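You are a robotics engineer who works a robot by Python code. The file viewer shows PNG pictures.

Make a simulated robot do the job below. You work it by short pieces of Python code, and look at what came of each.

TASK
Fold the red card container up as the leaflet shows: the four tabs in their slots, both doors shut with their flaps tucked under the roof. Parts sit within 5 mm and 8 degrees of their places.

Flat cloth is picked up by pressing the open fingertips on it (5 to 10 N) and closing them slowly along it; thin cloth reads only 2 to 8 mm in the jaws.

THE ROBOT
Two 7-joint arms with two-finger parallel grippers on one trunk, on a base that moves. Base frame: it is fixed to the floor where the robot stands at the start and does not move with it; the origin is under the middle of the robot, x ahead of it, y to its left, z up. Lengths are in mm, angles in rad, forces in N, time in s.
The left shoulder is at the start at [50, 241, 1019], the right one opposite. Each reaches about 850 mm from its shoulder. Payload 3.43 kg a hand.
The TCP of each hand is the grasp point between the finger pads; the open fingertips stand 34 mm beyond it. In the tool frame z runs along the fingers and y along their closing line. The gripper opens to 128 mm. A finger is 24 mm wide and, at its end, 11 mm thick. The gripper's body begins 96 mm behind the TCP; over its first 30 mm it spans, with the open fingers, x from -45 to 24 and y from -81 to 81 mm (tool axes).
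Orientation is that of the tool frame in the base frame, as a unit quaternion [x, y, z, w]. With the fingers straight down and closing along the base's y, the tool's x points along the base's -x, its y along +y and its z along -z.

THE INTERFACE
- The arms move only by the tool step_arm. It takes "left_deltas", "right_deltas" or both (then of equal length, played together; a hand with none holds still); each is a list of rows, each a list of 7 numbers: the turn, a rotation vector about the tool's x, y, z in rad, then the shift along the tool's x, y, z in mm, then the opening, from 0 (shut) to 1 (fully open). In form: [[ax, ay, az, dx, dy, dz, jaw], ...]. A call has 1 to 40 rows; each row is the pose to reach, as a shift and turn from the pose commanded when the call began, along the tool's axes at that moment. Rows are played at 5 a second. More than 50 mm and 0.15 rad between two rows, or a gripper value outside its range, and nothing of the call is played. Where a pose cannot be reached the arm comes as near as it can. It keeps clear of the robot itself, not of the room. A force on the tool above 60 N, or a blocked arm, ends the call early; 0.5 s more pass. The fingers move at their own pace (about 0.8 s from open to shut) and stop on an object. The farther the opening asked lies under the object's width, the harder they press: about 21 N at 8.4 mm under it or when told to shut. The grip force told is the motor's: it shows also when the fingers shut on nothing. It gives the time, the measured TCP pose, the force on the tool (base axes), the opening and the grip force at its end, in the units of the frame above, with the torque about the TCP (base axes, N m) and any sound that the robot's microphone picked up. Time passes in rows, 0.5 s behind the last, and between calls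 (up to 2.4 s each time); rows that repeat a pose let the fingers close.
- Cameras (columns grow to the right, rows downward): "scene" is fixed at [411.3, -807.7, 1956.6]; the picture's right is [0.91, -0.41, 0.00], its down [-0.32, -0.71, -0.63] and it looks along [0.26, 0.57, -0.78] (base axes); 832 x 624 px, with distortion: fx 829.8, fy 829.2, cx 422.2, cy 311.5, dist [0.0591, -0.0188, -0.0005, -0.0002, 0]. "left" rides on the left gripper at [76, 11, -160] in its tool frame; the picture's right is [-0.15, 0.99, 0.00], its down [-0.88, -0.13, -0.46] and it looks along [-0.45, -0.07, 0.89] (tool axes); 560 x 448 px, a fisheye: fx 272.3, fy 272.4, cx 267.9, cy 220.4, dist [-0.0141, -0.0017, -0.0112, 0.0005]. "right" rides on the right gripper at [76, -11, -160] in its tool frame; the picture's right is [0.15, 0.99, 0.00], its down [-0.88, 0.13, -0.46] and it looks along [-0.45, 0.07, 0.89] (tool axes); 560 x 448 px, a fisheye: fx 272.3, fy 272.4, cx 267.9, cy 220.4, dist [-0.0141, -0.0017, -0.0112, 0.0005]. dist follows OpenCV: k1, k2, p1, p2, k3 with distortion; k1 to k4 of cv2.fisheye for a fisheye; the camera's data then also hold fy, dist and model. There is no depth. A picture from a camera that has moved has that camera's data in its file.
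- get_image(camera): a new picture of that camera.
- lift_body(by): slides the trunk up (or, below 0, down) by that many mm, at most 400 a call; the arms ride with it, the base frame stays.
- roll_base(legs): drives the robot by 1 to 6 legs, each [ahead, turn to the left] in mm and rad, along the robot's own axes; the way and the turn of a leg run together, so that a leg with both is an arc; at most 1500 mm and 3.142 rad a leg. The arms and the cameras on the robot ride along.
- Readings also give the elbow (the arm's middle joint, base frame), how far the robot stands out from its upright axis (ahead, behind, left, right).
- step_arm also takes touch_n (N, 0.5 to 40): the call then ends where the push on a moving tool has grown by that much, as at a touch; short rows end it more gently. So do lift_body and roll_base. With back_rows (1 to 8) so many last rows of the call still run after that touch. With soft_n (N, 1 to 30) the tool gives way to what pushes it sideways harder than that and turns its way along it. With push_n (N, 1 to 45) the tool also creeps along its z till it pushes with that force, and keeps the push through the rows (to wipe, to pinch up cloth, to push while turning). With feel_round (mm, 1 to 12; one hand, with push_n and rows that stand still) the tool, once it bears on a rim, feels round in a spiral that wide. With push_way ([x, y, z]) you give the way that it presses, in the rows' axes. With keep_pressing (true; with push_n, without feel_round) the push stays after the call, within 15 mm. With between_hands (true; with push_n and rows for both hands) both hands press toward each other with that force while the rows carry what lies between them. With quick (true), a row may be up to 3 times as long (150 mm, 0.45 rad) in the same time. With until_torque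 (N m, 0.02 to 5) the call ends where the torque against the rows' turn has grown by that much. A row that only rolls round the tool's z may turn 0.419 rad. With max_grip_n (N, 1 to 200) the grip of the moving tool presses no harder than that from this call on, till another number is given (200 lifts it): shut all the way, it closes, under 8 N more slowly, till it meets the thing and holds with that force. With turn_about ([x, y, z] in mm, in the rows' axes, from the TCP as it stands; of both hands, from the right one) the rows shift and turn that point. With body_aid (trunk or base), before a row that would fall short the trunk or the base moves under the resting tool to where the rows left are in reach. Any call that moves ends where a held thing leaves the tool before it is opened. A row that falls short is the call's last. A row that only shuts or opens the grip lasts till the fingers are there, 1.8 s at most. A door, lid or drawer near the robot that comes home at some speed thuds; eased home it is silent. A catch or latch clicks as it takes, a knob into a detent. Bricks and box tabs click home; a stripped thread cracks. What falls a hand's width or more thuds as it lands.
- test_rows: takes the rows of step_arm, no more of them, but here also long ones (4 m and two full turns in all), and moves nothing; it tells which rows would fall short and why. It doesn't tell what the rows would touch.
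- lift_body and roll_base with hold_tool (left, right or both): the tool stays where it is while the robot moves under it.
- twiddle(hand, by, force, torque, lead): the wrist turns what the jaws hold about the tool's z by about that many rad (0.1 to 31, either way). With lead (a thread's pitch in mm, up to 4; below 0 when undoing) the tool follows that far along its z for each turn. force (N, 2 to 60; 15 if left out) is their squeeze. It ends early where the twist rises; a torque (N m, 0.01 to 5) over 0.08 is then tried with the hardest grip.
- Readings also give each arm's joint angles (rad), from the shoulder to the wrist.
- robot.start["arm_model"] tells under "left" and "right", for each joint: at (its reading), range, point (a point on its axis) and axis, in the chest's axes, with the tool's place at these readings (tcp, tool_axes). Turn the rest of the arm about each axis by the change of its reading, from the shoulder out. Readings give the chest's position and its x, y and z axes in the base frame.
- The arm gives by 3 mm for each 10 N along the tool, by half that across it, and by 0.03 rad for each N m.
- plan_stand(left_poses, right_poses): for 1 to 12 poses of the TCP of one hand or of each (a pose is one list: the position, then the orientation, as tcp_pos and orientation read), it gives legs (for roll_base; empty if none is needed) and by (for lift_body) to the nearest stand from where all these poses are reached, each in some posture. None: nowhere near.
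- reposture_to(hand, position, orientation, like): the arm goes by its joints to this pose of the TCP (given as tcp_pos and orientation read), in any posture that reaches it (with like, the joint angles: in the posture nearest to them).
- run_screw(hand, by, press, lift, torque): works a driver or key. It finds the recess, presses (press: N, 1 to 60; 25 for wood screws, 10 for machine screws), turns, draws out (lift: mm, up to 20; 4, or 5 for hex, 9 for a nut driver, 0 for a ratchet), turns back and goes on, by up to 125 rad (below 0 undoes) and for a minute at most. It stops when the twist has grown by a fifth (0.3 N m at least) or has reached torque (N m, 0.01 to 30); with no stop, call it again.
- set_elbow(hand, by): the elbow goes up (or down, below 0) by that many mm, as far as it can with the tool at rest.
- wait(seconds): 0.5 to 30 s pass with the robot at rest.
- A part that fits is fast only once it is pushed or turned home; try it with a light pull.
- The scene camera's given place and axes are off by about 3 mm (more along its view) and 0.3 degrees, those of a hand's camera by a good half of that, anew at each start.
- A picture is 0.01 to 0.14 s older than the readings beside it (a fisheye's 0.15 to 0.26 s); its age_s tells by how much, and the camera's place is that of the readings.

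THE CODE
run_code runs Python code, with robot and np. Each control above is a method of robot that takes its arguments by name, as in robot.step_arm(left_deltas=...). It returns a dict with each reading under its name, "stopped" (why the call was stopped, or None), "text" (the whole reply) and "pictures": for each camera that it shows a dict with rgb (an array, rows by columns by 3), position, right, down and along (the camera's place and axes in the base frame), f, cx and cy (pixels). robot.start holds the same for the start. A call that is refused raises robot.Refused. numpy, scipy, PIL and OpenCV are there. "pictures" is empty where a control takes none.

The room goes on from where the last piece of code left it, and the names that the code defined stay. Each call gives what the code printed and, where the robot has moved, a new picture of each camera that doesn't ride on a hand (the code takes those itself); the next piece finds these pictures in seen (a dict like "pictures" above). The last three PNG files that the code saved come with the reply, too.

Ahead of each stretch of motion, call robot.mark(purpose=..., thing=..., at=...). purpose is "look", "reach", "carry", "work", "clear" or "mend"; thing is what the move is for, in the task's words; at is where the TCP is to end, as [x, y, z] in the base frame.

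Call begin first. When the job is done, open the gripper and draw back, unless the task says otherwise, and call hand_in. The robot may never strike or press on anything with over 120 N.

Request:
begin()

```text
The code runs in /workdir/runs/start0.
time_s: 0.0
left_tcp_pos: [435.5, 64.3, 1151.3]
left_orientation: [-0.001, 1.0, 0.0, 0.0]
left_contact_force: [0.2, -0.3, -0.1]
left_wrist_torque: [-0.02, 0.0, 0.01]
left_gripper_width: 127.9
left_grip_force: 0.0
left_joint angles: [2.417, 0.129, -1.751, 0.93, -0.831, 2.011, -2.246]
left_elbow: [258.1, 264.1, 1250.7]
right_tcp_pos: [403.4, -261.9, 1086.2]
right_orientation: [0.0, 1.0, 0.0, 0.001]
right_contact_force: [-0.9, -0.1, 0.5]
right_wrist_torque: [-0.04, 0.0, 0.0]
right_gripper_width: 127.8
right_grip_force: 0.0
right_joint angles: [2.382, 0.791, -1.719, 1.538, 2.152, -2.011, 0.836]
right_elbow: [211.2, -445.9, 1184.0]
trunk travel left (down, up): [-190.0, 211.0]
robot x, y, heading: [0.6, -1.7, 0.001]
stands out: [484.0, 280.0, 331.0, 514.0]
chest position: [0.5, -0.3, 1018.3]
chest axes: [[1.0, 0.0, 0.0], [0.0, 1.0, 0.0], [0.0, 0.0, 1.0]]
at 0 s; pictures: scene
```

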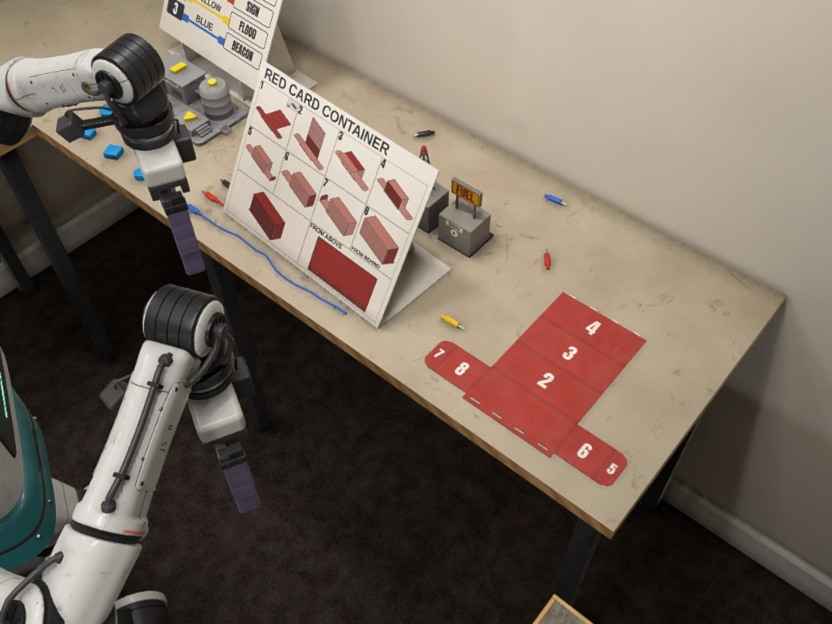

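```python
from PIL import Image
import cv2, json
print(robot.start.keys())
print(robot.start['arm_model'])
s=robot.get_image(camera='scene')
print(s['text'])
p=s['pictures']['scene']
print({k:v for k,v in p.items() if k!='rgb'})
im=Image.fromarray(p['rgb']); im.save('scene0.png')
im.crop((210,50,460,340)).resize((1250,1450),Image.LANCZOS).save('a.png')
im.crop((410,270,670,500)).resize((1300,1150),Image.LANCZOS).save('b.png')
l=robot.get_image(camera='left')['pictures']['left']; r=robot.get_image(camera='right')['pictures']['right']
Image.fromarray(np.hstack([l['rgb'],r['rgb']])).save('c.png')
```

```text
dict_keys(['stopped', 'text', 'time_s', 'left_tcp_pos', 'left_orientation', 'left_contact_force', 'left_wrist_torque', 'left_gripper_width', 'left_grip_force', 'left_joint angles', 'left_elbow', 'right_tcp_pos', 'right_orientation', 'right_contact_force', 'right_wrist_torque', 'right_gripper_width', 'right_grip_force', 'right_joint angles', 'right_elbow', 'trunk travel left (down, up)', 'robot x, y, heading', 'stands out', 'chest position', 'chest axes', 'pictures', 'arm_model'])
{'left': {'at': [2.41798, 0.12985, -1.75022, 0.93061, -0.83095, 2.00992, -2.24589], 'range': [[-1.15192, 2.96706], [-0.40143, 2.56563], [-2.56563, 2.56563], [0.03491, 2.51327], [-2.86234, 2.86234], [-2.00713, 2.00713], [-3.00197, 3.00197]], 'point': [[50.0, 176.7, 0.0], [50.0, 241.1, 0.0], [111.1, 253.2, 69.1], [257.9, 261.8, 229.9], [320.2, 207.8, 283.0], [435.9, 64.0, 369.8], [435.9, 64.0, 314.8]], 'axis': [[0.0, -1.0, 0.0], [-0.7495, 0.0, 0.662], [-0.6565, -0.1295, -0.7431], [0.7221, 0.177, -0.6687], [-0.5671, 0.7051, -0.4257], [0.7794, 0.6265, -0.0006], [0.0001, 0.0009, 1.0]], 'slides': [False, False, False, False, False, False, False], 'tcp': [435.9, 63.8, 133.8], 'tool_axes': [[-1.0, -0.0019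, 0.0001], [-0.0019, 1.0, -0.0009], [-0.0001, -0.0009, -1.0]]}, 'right': {'at': [2.38237, 0.79098, -1.71932, 1.53764, 2.15129, -2.0101, 0.83566], 'range': [[-1.15192, 2.96706], [-0.40143, 2.56563], [-2.56563, 2.56563], [0.03491, 2.51327], [-2.86234, 2.86234], [-2.00713, 2.00713], [-3.00197, 3.00197]], 'point': [[50.0, -176.8, 0.0], [50.0, -241.2, 0.0], [95.0, -307.3, 47.4], [211.9, -447.7, 166.3], [279.4, -397.9, 217.0], [403.3, -260.9, 303.7], [403.3, -260.9, 248.7]], 'axis': [[0.0, -1.0, 0.0], [0.7254, 0.0, -0.6883], [0.484, -0.711, 0.5101], [-0.645, 0.104, 0.757], [0.6071, 0.6714, 0.425], [0.7418, -0.6706, -0.0002], [-0.0003, -0.0001, -1.0]], 'slides': [False, False, False, False, False, False, False], 'tcp': [403.2, -260.9, 67.7], 'tool_axes': [[-1.0, -0.0001, 0.0003], [-0.0001, 1.0, -0.0001], [-0.0003, -0.0001, -1.0]]}}
taken
{'position': array([ 411.3, -807.7, 1956.6]), 'right': array([ 0.9127, -0.4086,  0.    ]), 'down': array([-0.3189, -0.7124, -0.6251]), 'along': array([ 0.2554,  0.5705, -0.7806]), 'f': 829.8, 'cx': 422.2, 'cy': 311.5, 'fy': 829.2, 'dist': array([ 0.0591, -0.0188, -0.0005, -0.0002,  0.    ]), 'model': 'radial', 'age_s': 0.027}
at 0 s; pictures: a.png, b.png, c.png
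```

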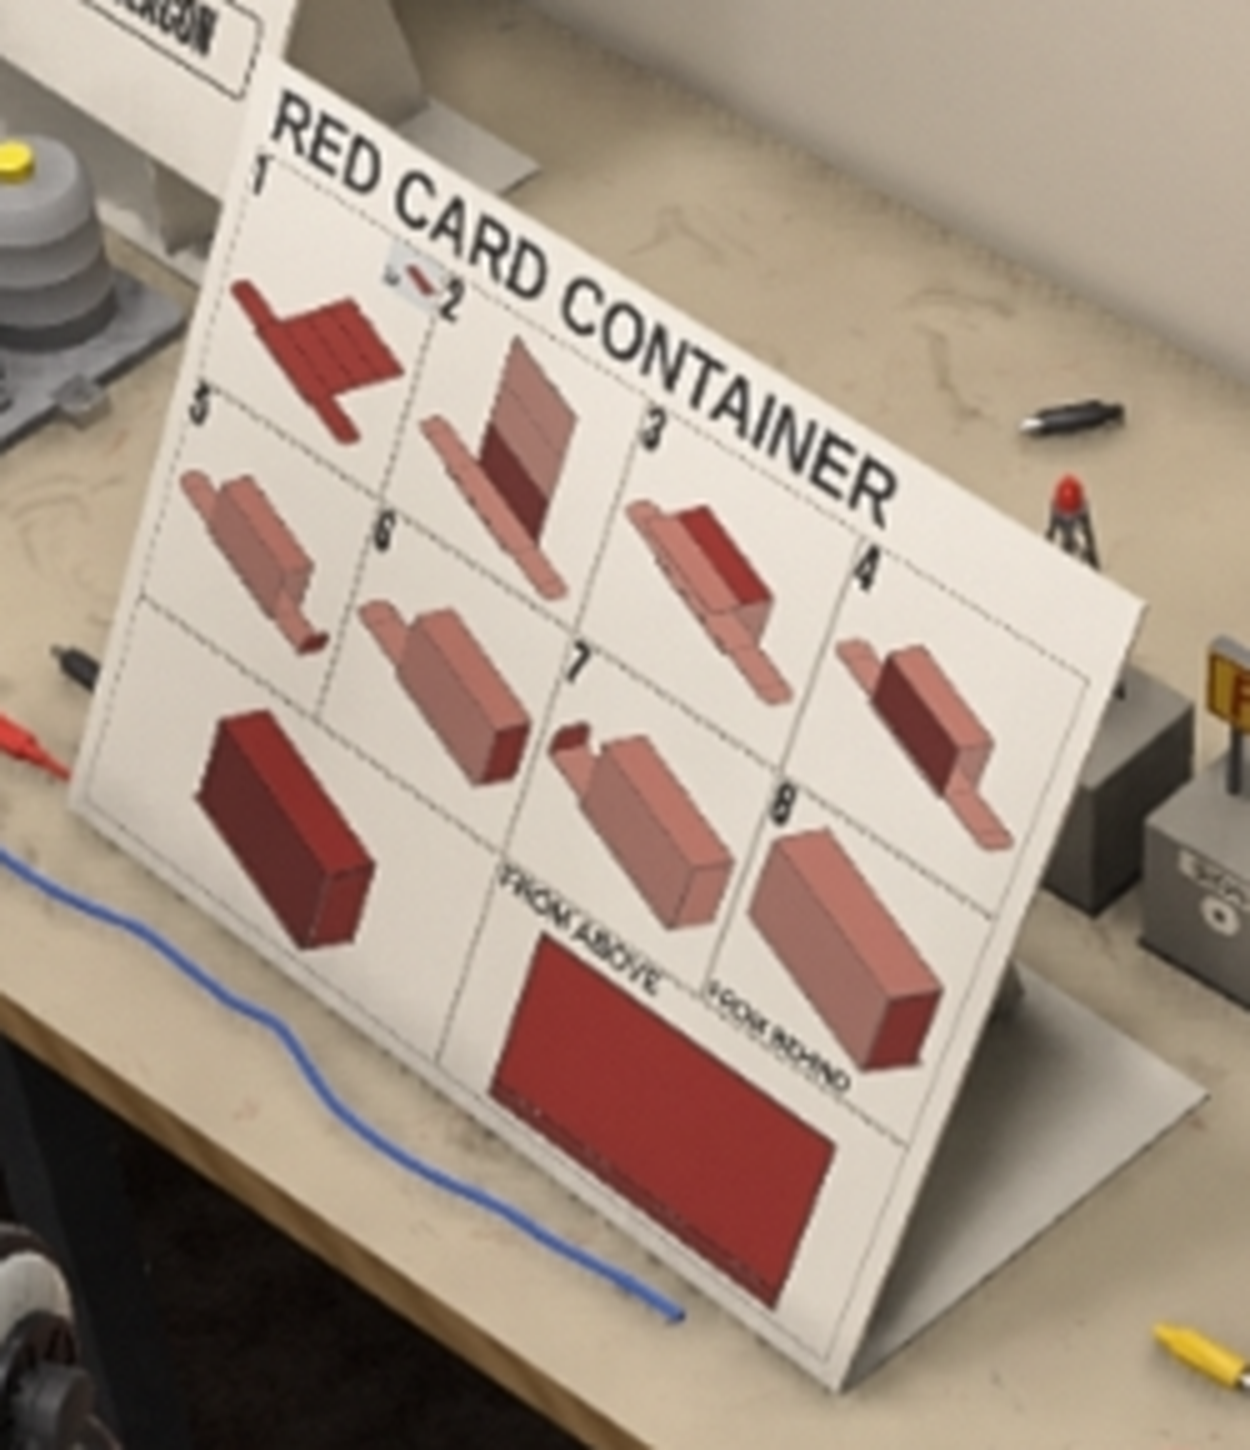

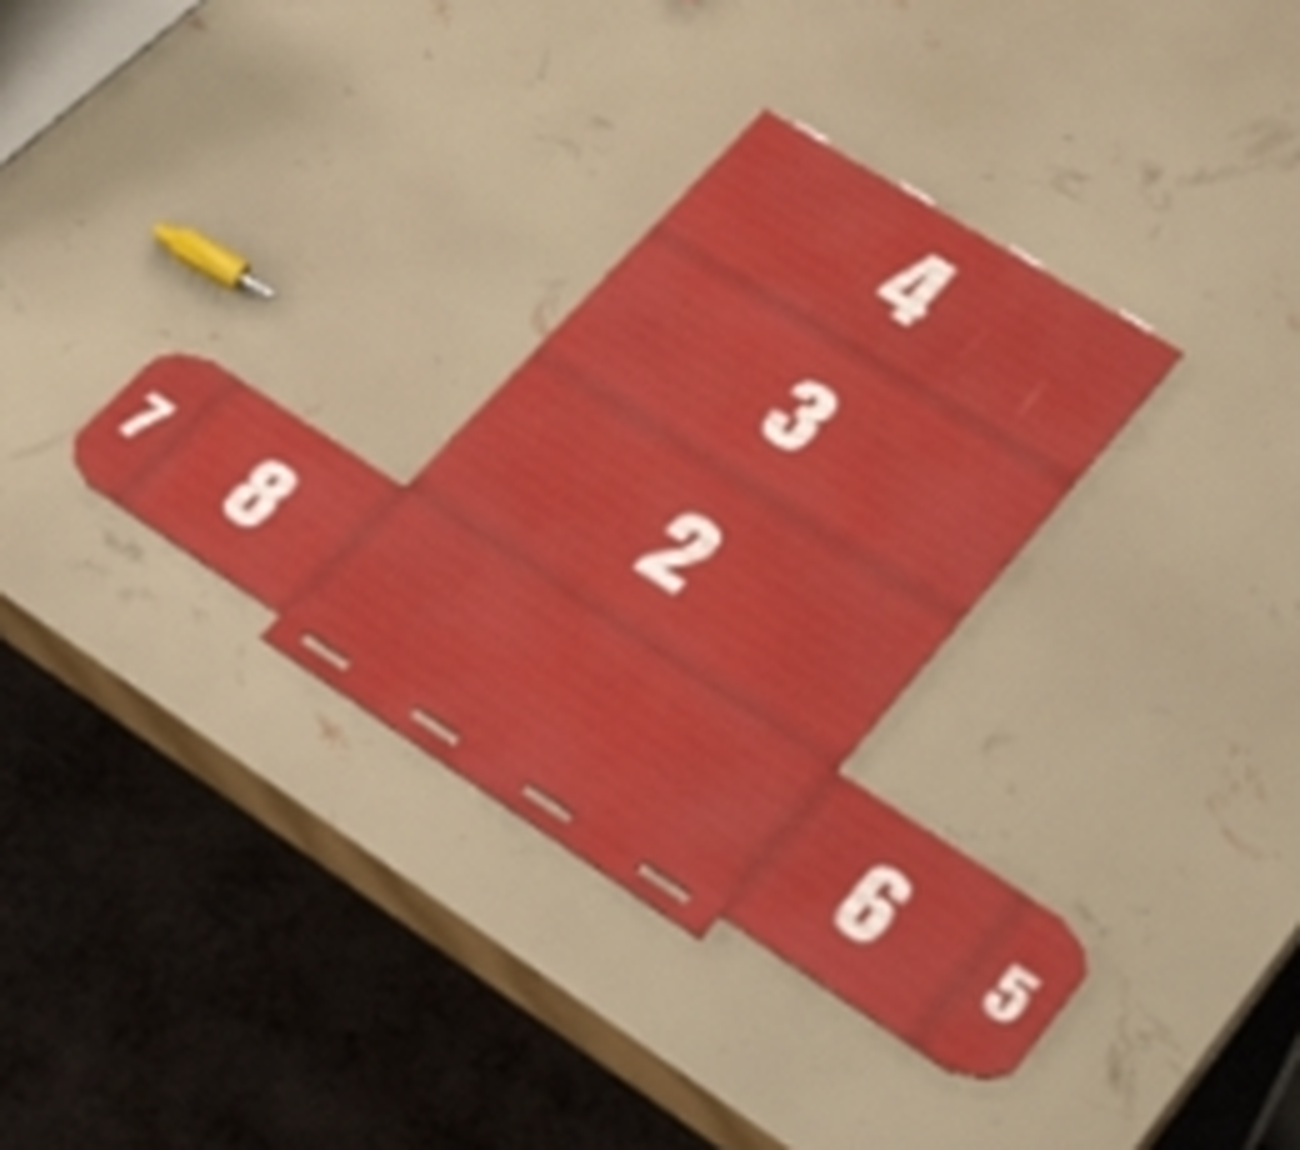

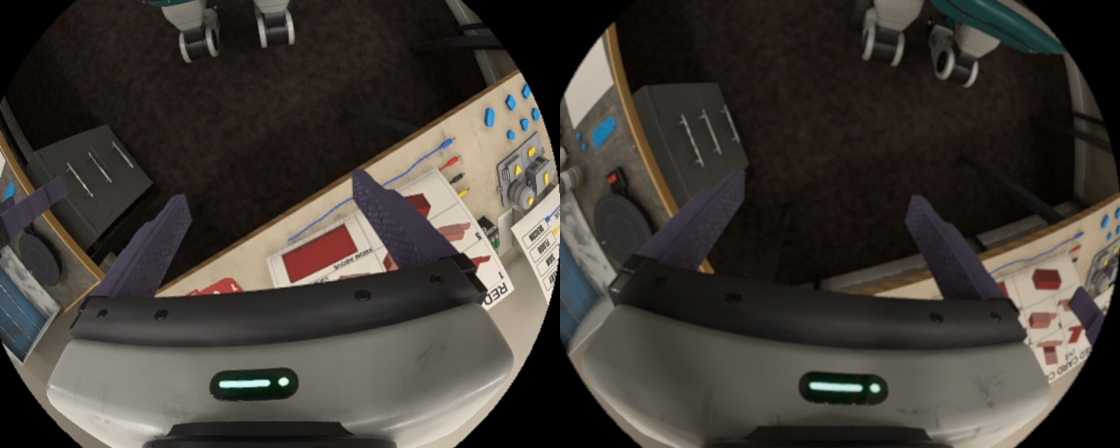

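```python
from scipy.spatial.transform import Rotation as Rot, Slerp
np.set_printoptions(precision=3,suppress=True,linewidth=160)
def Kof(p): return np.array([[p['f'],0,p['cx']],[0,p['fy'],p['cy']],[0,0,1.]])
def Rc(p): return np.array([p['right'],p['down'],p['along']],float)
def rays(p,uv):
    uv=np.array(uv,float).reshape(-1,1,2)
    if p['model']=='radial': n=cv2.undistortPoints(uv,Kof(p),np.array(p['dist'],float))
    else: n=cv2.fisheye.undistortPoints(uv,Kof(p),np.array(p['dist'],float))
    n=n.reshape(-1,2); d=np.c_[n,np.ones(len(n))]@Rc(p)
    return d/np.linalg.norm(d,axis=1)[:,None]
def proj(p,X):
    X=np.array(X,float).reshape(-1,3); c=(X-p['position'])@Rc(p).T
    if p['model']=='radial':
        return cv2.projectPoints(c.reshape(-1,1,3),np.zeros(3),np.zeros(3),Kof(p),np.array(p['dist'],float))[0].reshape(-1,2)
    r=np.hypot(c[:,0],c[:,1])+1e-9; th=np.arctan2(r,c[:,2]); k=p['dist']
    td=th*(1+k[0]*th**2+k[1]*th**4+k[2]*th**6+k[3]*th**8)
    return np.c_[p['f']*td*c[:,0]/r+p['cx'],p['fy']*td*c[:,1]/r+p['cy']]
def onz(p,uv,z):
    d=rays(p,uv); t=(z-p['position'][2])/d[:,2]; return p['position']+d*t[:,None]
def tri(obs):
    A=np.zeros((3,3));b=np.zeros(3)
    for p,uv in obs:
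        d=rays(p,uv)[0];M=np.eye(3)-np.outer(d,d);A+=M;b+=M@p['position']
    X=np.linalg.solve(A,b)
    return X,[float(np.linalg.norm(np.cross(X-p['position'],rays(p,uv)[0]))) for p,uv in obs]
def pic(cam,n=1):
    ps=[robot.get_image(camera=cam)['pictures'][cam] for i in range(n)]
    p=dict(ps[-1]); p['rgb']=np.mean([q['rgb'] for q in ps],0).round().astype(np.uint8); return p
def crop(p,box,s,name,grid=10):
    from PIL import ImageDraw
    im=Image.fromarray(p['rgb']).crop(box).resize(((box[2]-box[0])*s,(box[3]-box[1])*s),Image.BICUBIC)
    d=ImageDraw.Draw(im)
    if grid:
        for u in range((box[0]//grid+1)*grid,box[2],grid):
            x=(u+0.5-box[0])*s; d.line([(x,0),(x,8)],fill=(0,255,255)); d.text((x+2,8),str(u),fill=(0,255,255))
        for v in range((box[1]//grid+1)*grid,box[3],grid):
            y=(v+0.5-box[1])*s; d.line([(0,y),(8,y)],fill=(0,255,255)); d.text((10,y-5),str(v),fill=(0,255,255))
    if name: im.save(name)
    return im
S0=pic('scene',8);L0=pic('left',6);R0=pic('right',6)
crop(S0,(245,80,325,150),16,'a.png')
crop(L0,(150,60,560,320),3,'b.png',20)
crop(S0,(70,90,470,350),3,'c.png',20)
```

```text
at 0 s; pictures: a.png, b.png, c.png
```

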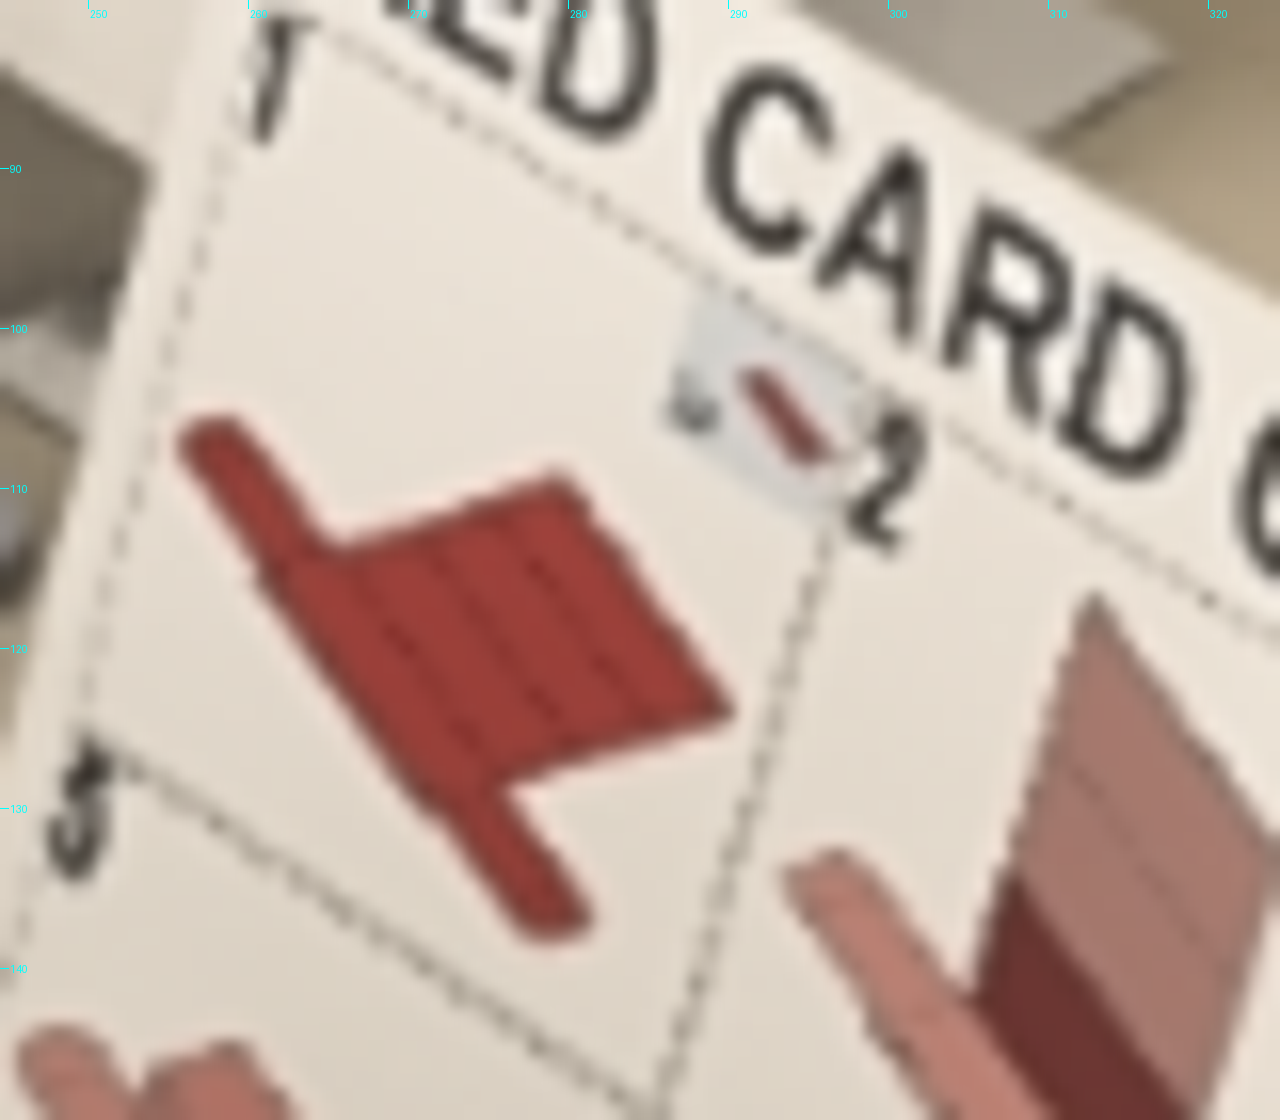

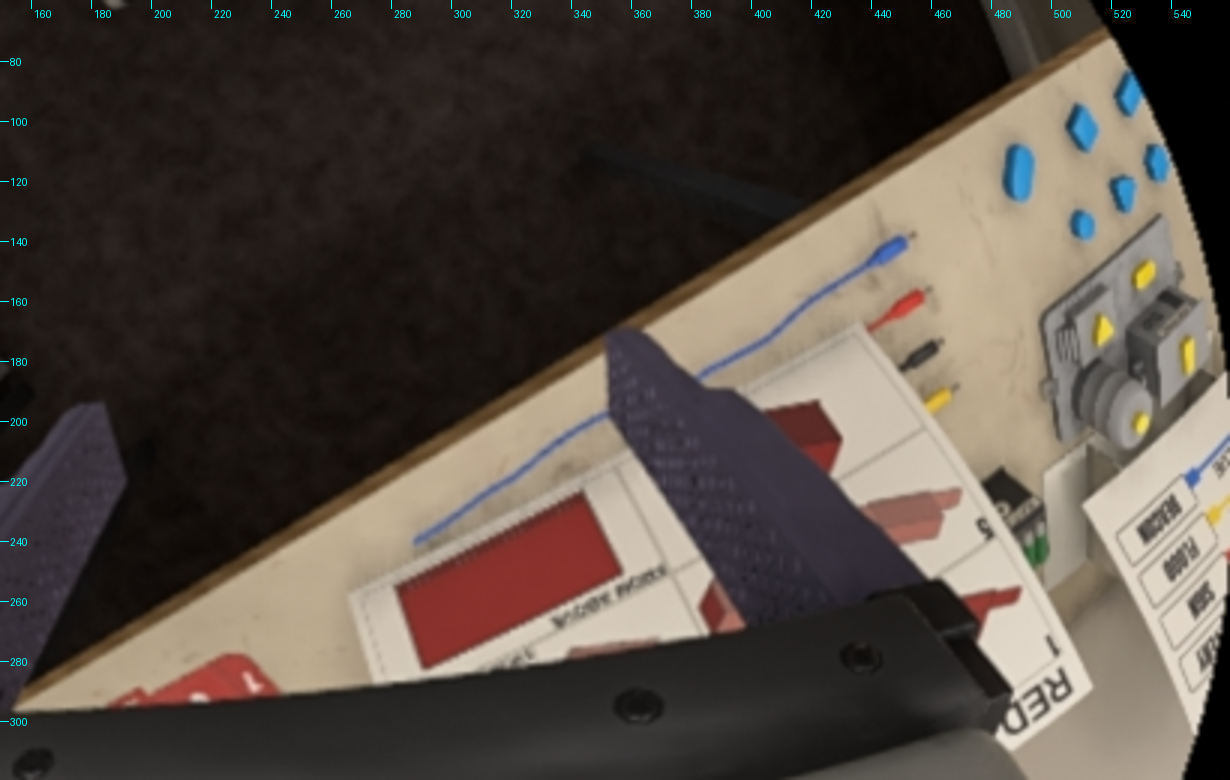

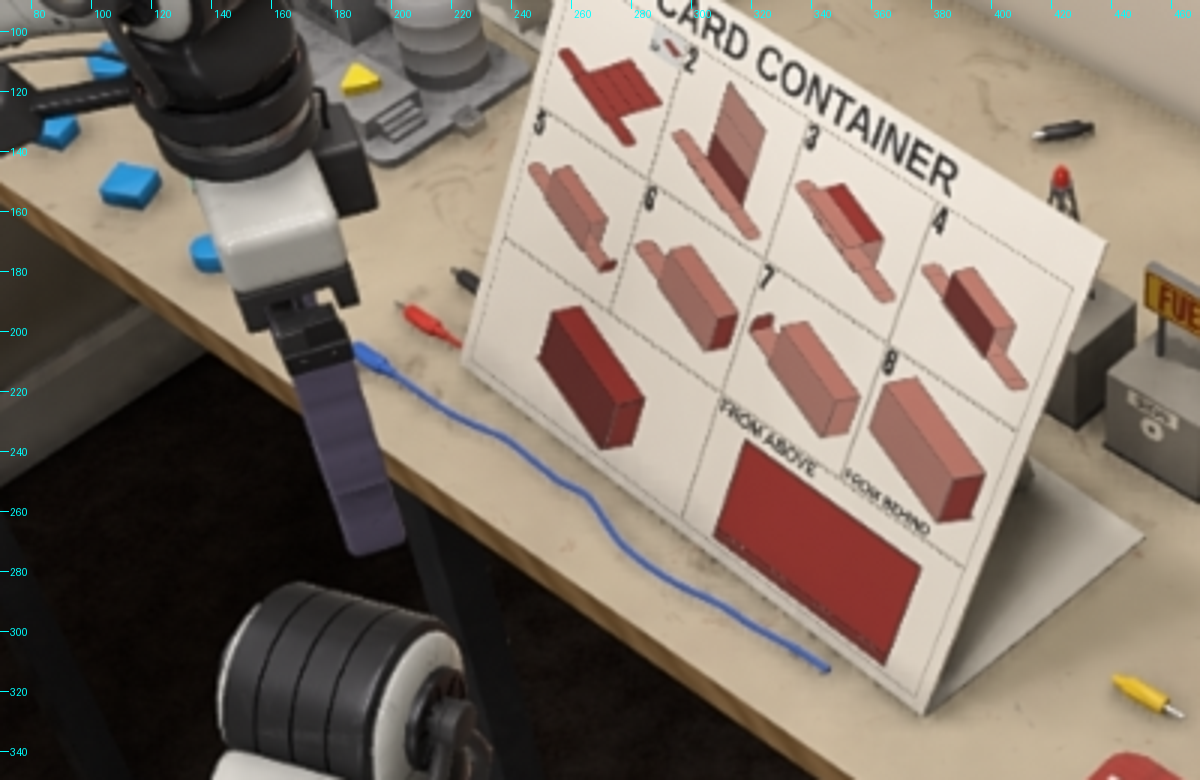

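```python
def c2(box,s,xy): return [box[0]+xy[0]/s-0.5,box[1]+xy[1]/s-0.5]
bl=(150,60);bs=(70,90)
for nm,a,b in [('wire end',(415,542),(829,670)),('leaf corner',(349,596),(922,714)),('leaf corner2',(860,323),(462,364)),('red plug',(908,305),(422,320)),('rect',(396,587),(885,665)),('rect2',(424,669),(921,568))]:
    print(nm,tri([(L0,c2(bl,3,a)),(S0,c2(bs,3,b))]))
```

```text
wire end (array([659.216,  72.604, 822.933]), [0.01724138227505514, 0.017241382274948414])
leaf corner (array([696.537,  19.801, 824.507]), [0.5682706366844619, 0.5682706366845296])
leaf corner2 (array([536.044, 419.034, 810.293]), [0.8227706180425366, 0.8227706180427552])
red plug (array([522.04 , 458.953, 819.327]), [0.21987327813620483, 0.21987327813624036])
rect (array([688.038,  55.12 , 833.144]), [0.22565015276012748, 0.22565015276008663])
rect2 (array([718.477,  68.273, 890.532]), [0.19932500199423103, 0.1993250019940441])
at 0 s; pictures: none, as the robot has not moved
```

```python
bb=(410,270)
pts=dict(FL=(766,109),FR=(1185,353),h34L=(655,227),h34R=(1079,480),h23L=(540,350),h23R=(968,612),h12L=(410,485),h12R=(838,770),NL=(262,636),NR=(703,939),dL=(280,612),dR=(724,917),f7a=(238,378),f7b=(113,503),f5a=(1028,897),f5b=(910,1045),e1=(0,592),e2=(795,1148))
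for z in (815,820,825):
    P={k:onz(S0,c2(bb,5,v),z)[0] for k,v in pts.items()}
    if z==820:
        for k in P: print(k,P[k])
    print(z,[round(np.linalg.norm(P[a]-P[b]),1) for a,b in [('FL','FR'),('NL','NR'),('FL','NL'),('FR','NR'),('FL','h34L'),('h34L','h23L'),('h23L','h12L'),('h12L','NL'),('h12L','dL'),('dL','f7b'),('dR','f5b')]])
print(onz(S0,[(611,533),(786,297),(32,124)],820))
def topview(p,O,ex,ey,xr,yr,s,name,z=None,grid=20):
    # image: columns along ex, rows along -ey
    from PIL import ImageDraw
    xs=np.arange(xr[0],xr[1],1/s); ys=np.arange(yr[1],yr[0],-1/s)
    X,Y=np.meshgrid(xs,ys); W=np.array(O)+X[...,None]*ex+Y[...,None]*ey
    uv=proj(p,W.reshape(-1,3)).reshape(len(ys),len(xs),2).astype(np.float32)
    a=cv2.remap(p['rgb'],uv[...,0],uv[...,1],cv2.INTER_CUBIC)
    im=Image.fromarray(a);d=ImageDraw.Draw(im)
    for x in range(int(np.ceil(xr[0]/grid))*grid,int(xr[1]),grid):
        d.text(((x-xr[0])*s+2,2),str(x),fill=(0,255,255))
        for y in range(int(np.ceil(yr[0]/grid))*grid,int(yr[1]),grid):
            u,v=(x-xr[0])*s,(yr[1]-y)*s; d.line([(u-2,v),(u+2,v)],fill=(0,255,255)); d.line([(u,v-2),(u,v+2)],fill=(0,255,255))
    for y in range(int(np.ceil(yr[0]/grid))*grid,int(yr[1]),grid): d.text((2,(yr[1]-y)*s-5),str(y),fill=(0,255,255))
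    if name: im.save(name)
    return im
P={k:onz(S0,c2(bb,5,v),820)[0] for k,v in pts.items()}
ex=(P['FR']-P['FL'])+(P['NR']-P['NL']);ex/=np.linalg.norm(ex);ez=np.array([0,0,1.]);ey=np.cross(ez,ex)
O=(P['h12L']+P['h12R'])/2
print(O,ex,ey,np.arctan2(ey[1],ey[0]))
topview(S0,O,ex,ey,(-200,200),(-120,220),3.5,'a.png')
topview(S0,O,ex,ey,(-600,500),(-500,450),1.2,'b.png',grid=50)
```

```text
815 [np.float64(170.5), np.float64(172.4), np.float64(292.3), np.float64(292.2), np.float64(70.1), np.float64(69.7), np.float64(73.7), np.float64(78.8), np.float64(67.8), np.float64(69.4), np.float64(67.4)]
FL [1031.177  -37.383  820.   ]
FR [1105.856 -189.868  820.   ]
h34L [968.69  -68.432 820.   ]
h34R [1044.264 -220.033  820.   ]
h23L [906.633 -99.444 820.   ]
h23R [ 982.861 -249.816  820.   ]
h12L [ 840.531 -131.354  820.   ]
h12R [ 913.801 -283.998  820.   ]
NL [ 769.575 -164.851  820.   ]
NR [ 845.098 -318.971  820.   ]
dL [ 778.955 -158.918  820.   ]
dR [ 854.781 -314.964  820.   ]
f7a [807.398 -68.063 820.   ]
f7b [747.215 -97.587 820.   ]
f5a [ 943.792 -346.804  820.   ]
f5b [ 884.09  -375.351  820.   ]
e1 [ 698.873 -114.576  820.   ]
e2 [ 835.359 -390.435  820.   ]
820 [np.float64(169.8), np.float64(171.6), np.float64(291.0), np.float64(291.0), np.float64(69.8), np.float64(69.4), np.float64(73.4), np.float64(78.5), np.float64(67.5), np.float64(69.1), np.float64(67.1)]
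825 [np.float64(169.0), np.float64(170.9), np.float64(289.7), np.float64(289.7), np.float64(69.5), np.float64(69.1), np.float64(73.1), np.float64(78.1), np.float64(67.2), np.float64(68.8), np.float64(66.8)]
[[ 864.102 -460.638  820.   ]
 [1381.274 -209.102  820.   ]
 [ 240.313  819.965  820.   ]]
[ 877.166 -207.676  820.   ] [ 0.44  -0.898  0.   ] [ 0.898  0.44  -0.   ] 0.45552340183385365
at 0 s; pictures: a.png, b.png
```

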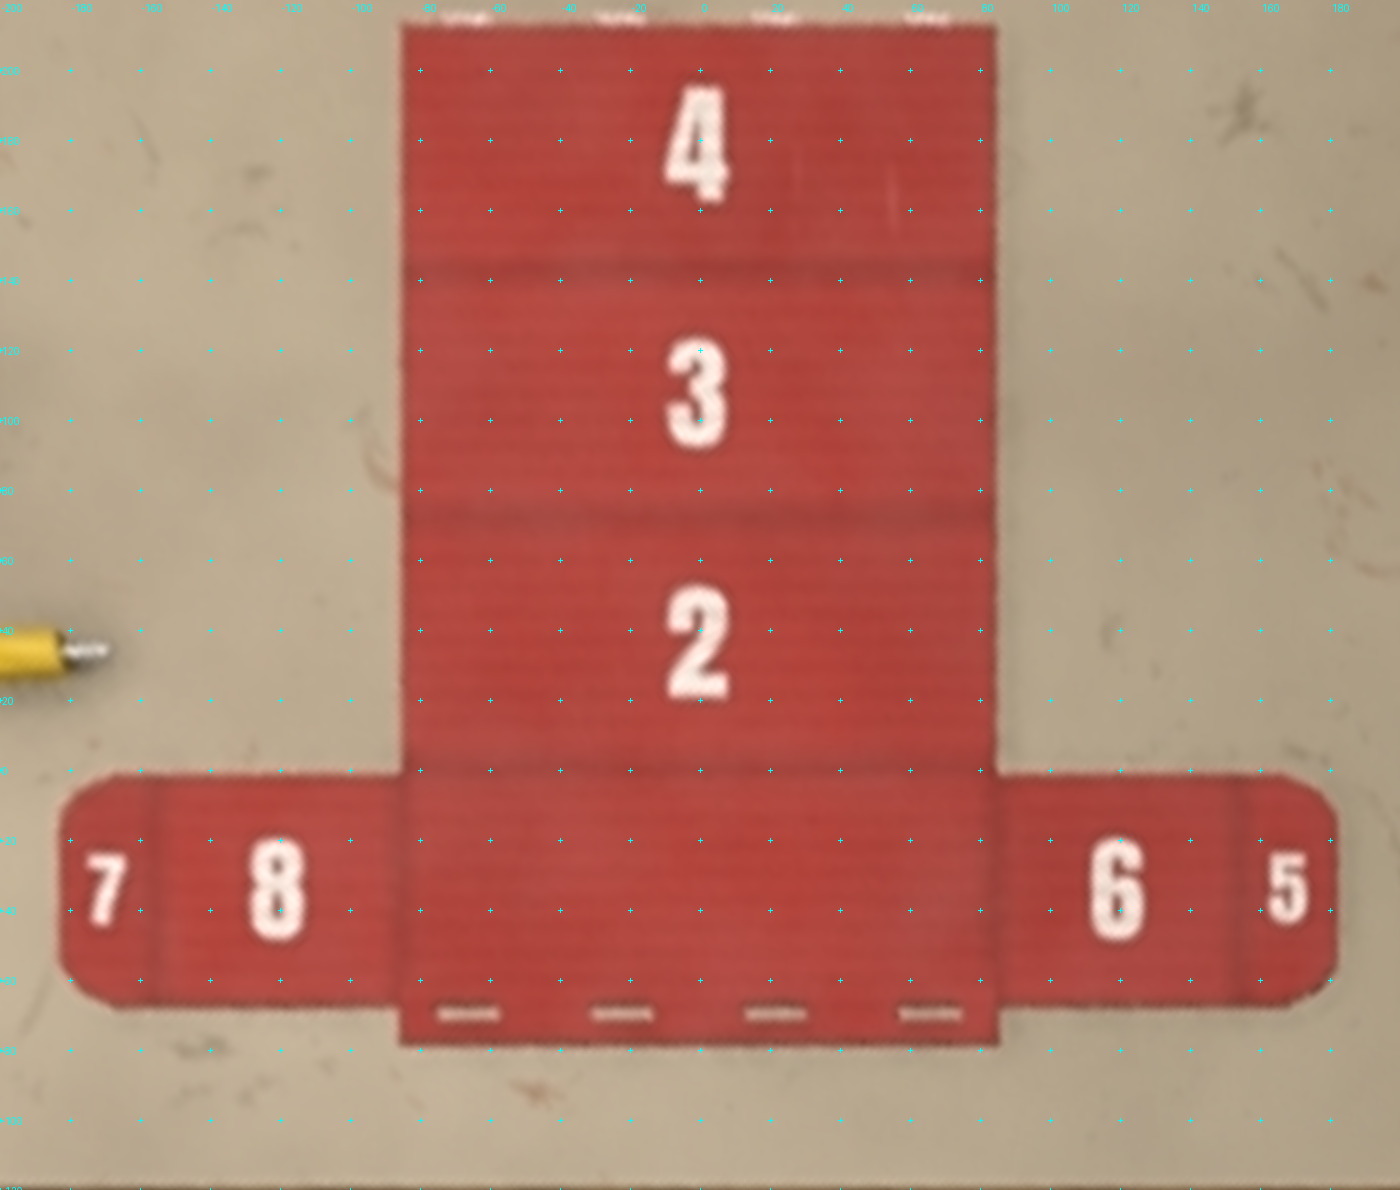

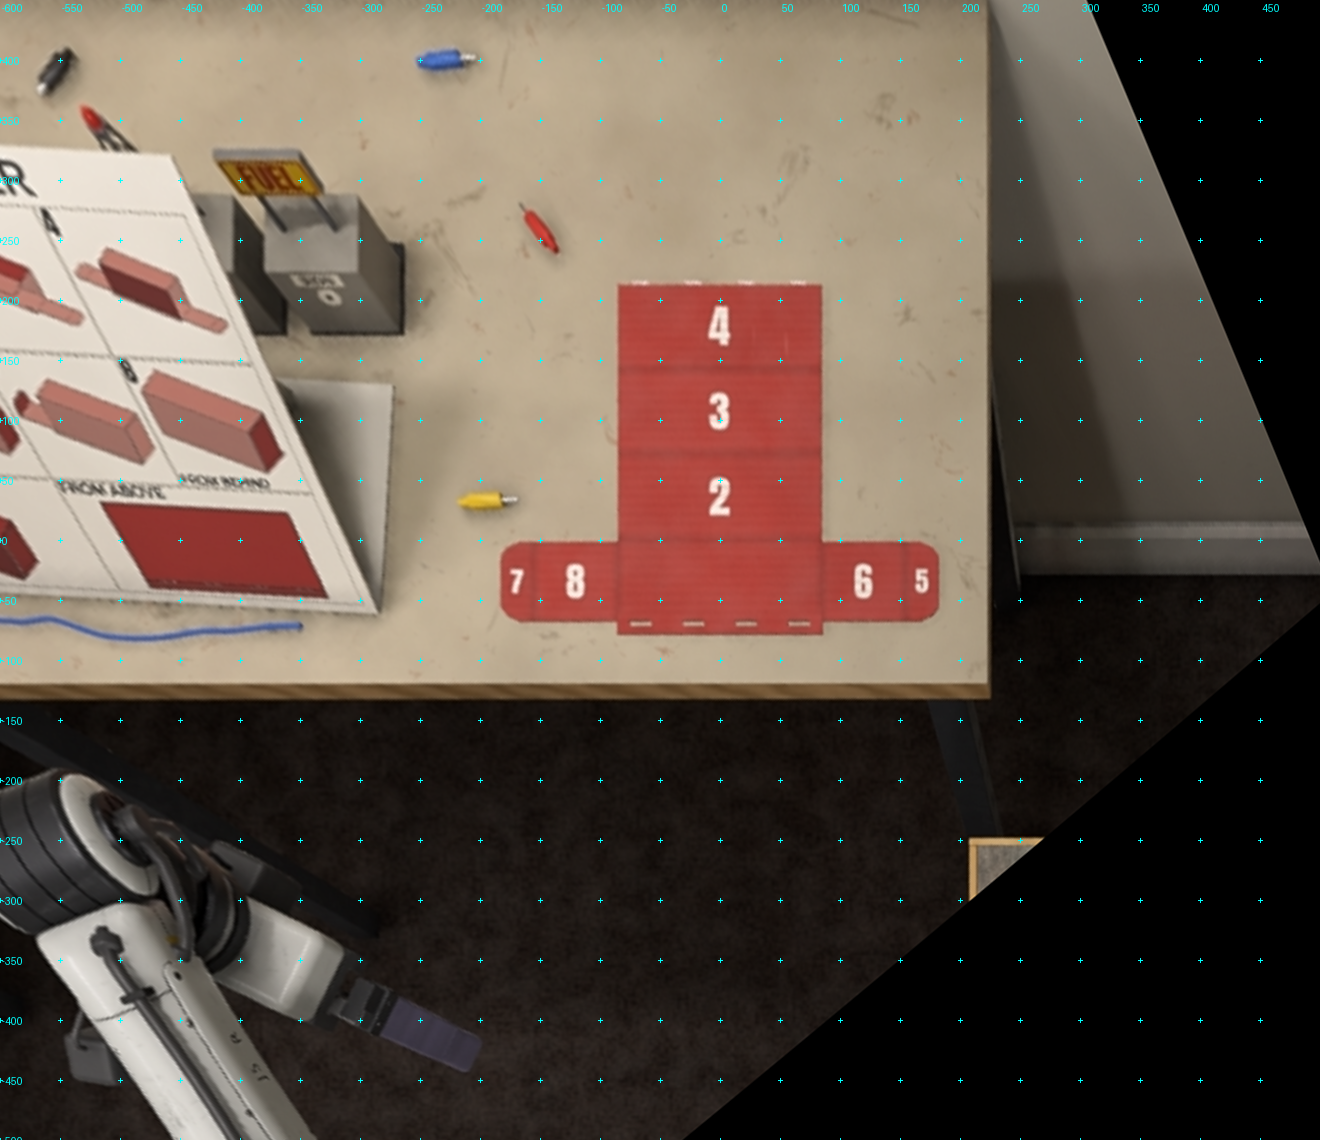

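```python
def toC(X): return (np.array(X,float)-O)@np.array([ex,ey,ez]).T
def toW(c): return O+np.array(c,float)@np.array([ex,ey,ez])
print('robot in card frame',toC([0,0,0]))
O0=O.copy();O0[2]=0
a=topview(R0,O0,ex,ey,(-1100,700),(-1300,300),0.55,None,grid=100)
b=topview(R0,O,ex,ey,(-1100,700),(-1300,300),0.55,None,grid=100)
Image.fromarray(np.hstack([a,b])).save('a.png')
crop(R0,(0,0,560,448),3,'b.png',20)
a=crop(L0,(0,150,220,320),5,None,20); b=crop(S0,(190,420,290,530),8,None)
W=Image.new('RGB',(1900,880));W.paste(a,(0,0));W.paste(b,(1100,0));W.save('c.png')
```

```text
robot in card frame [-572.393 -696.359 -820.   ]
at 0 s; pictures: a.png, b.png, c.png
```

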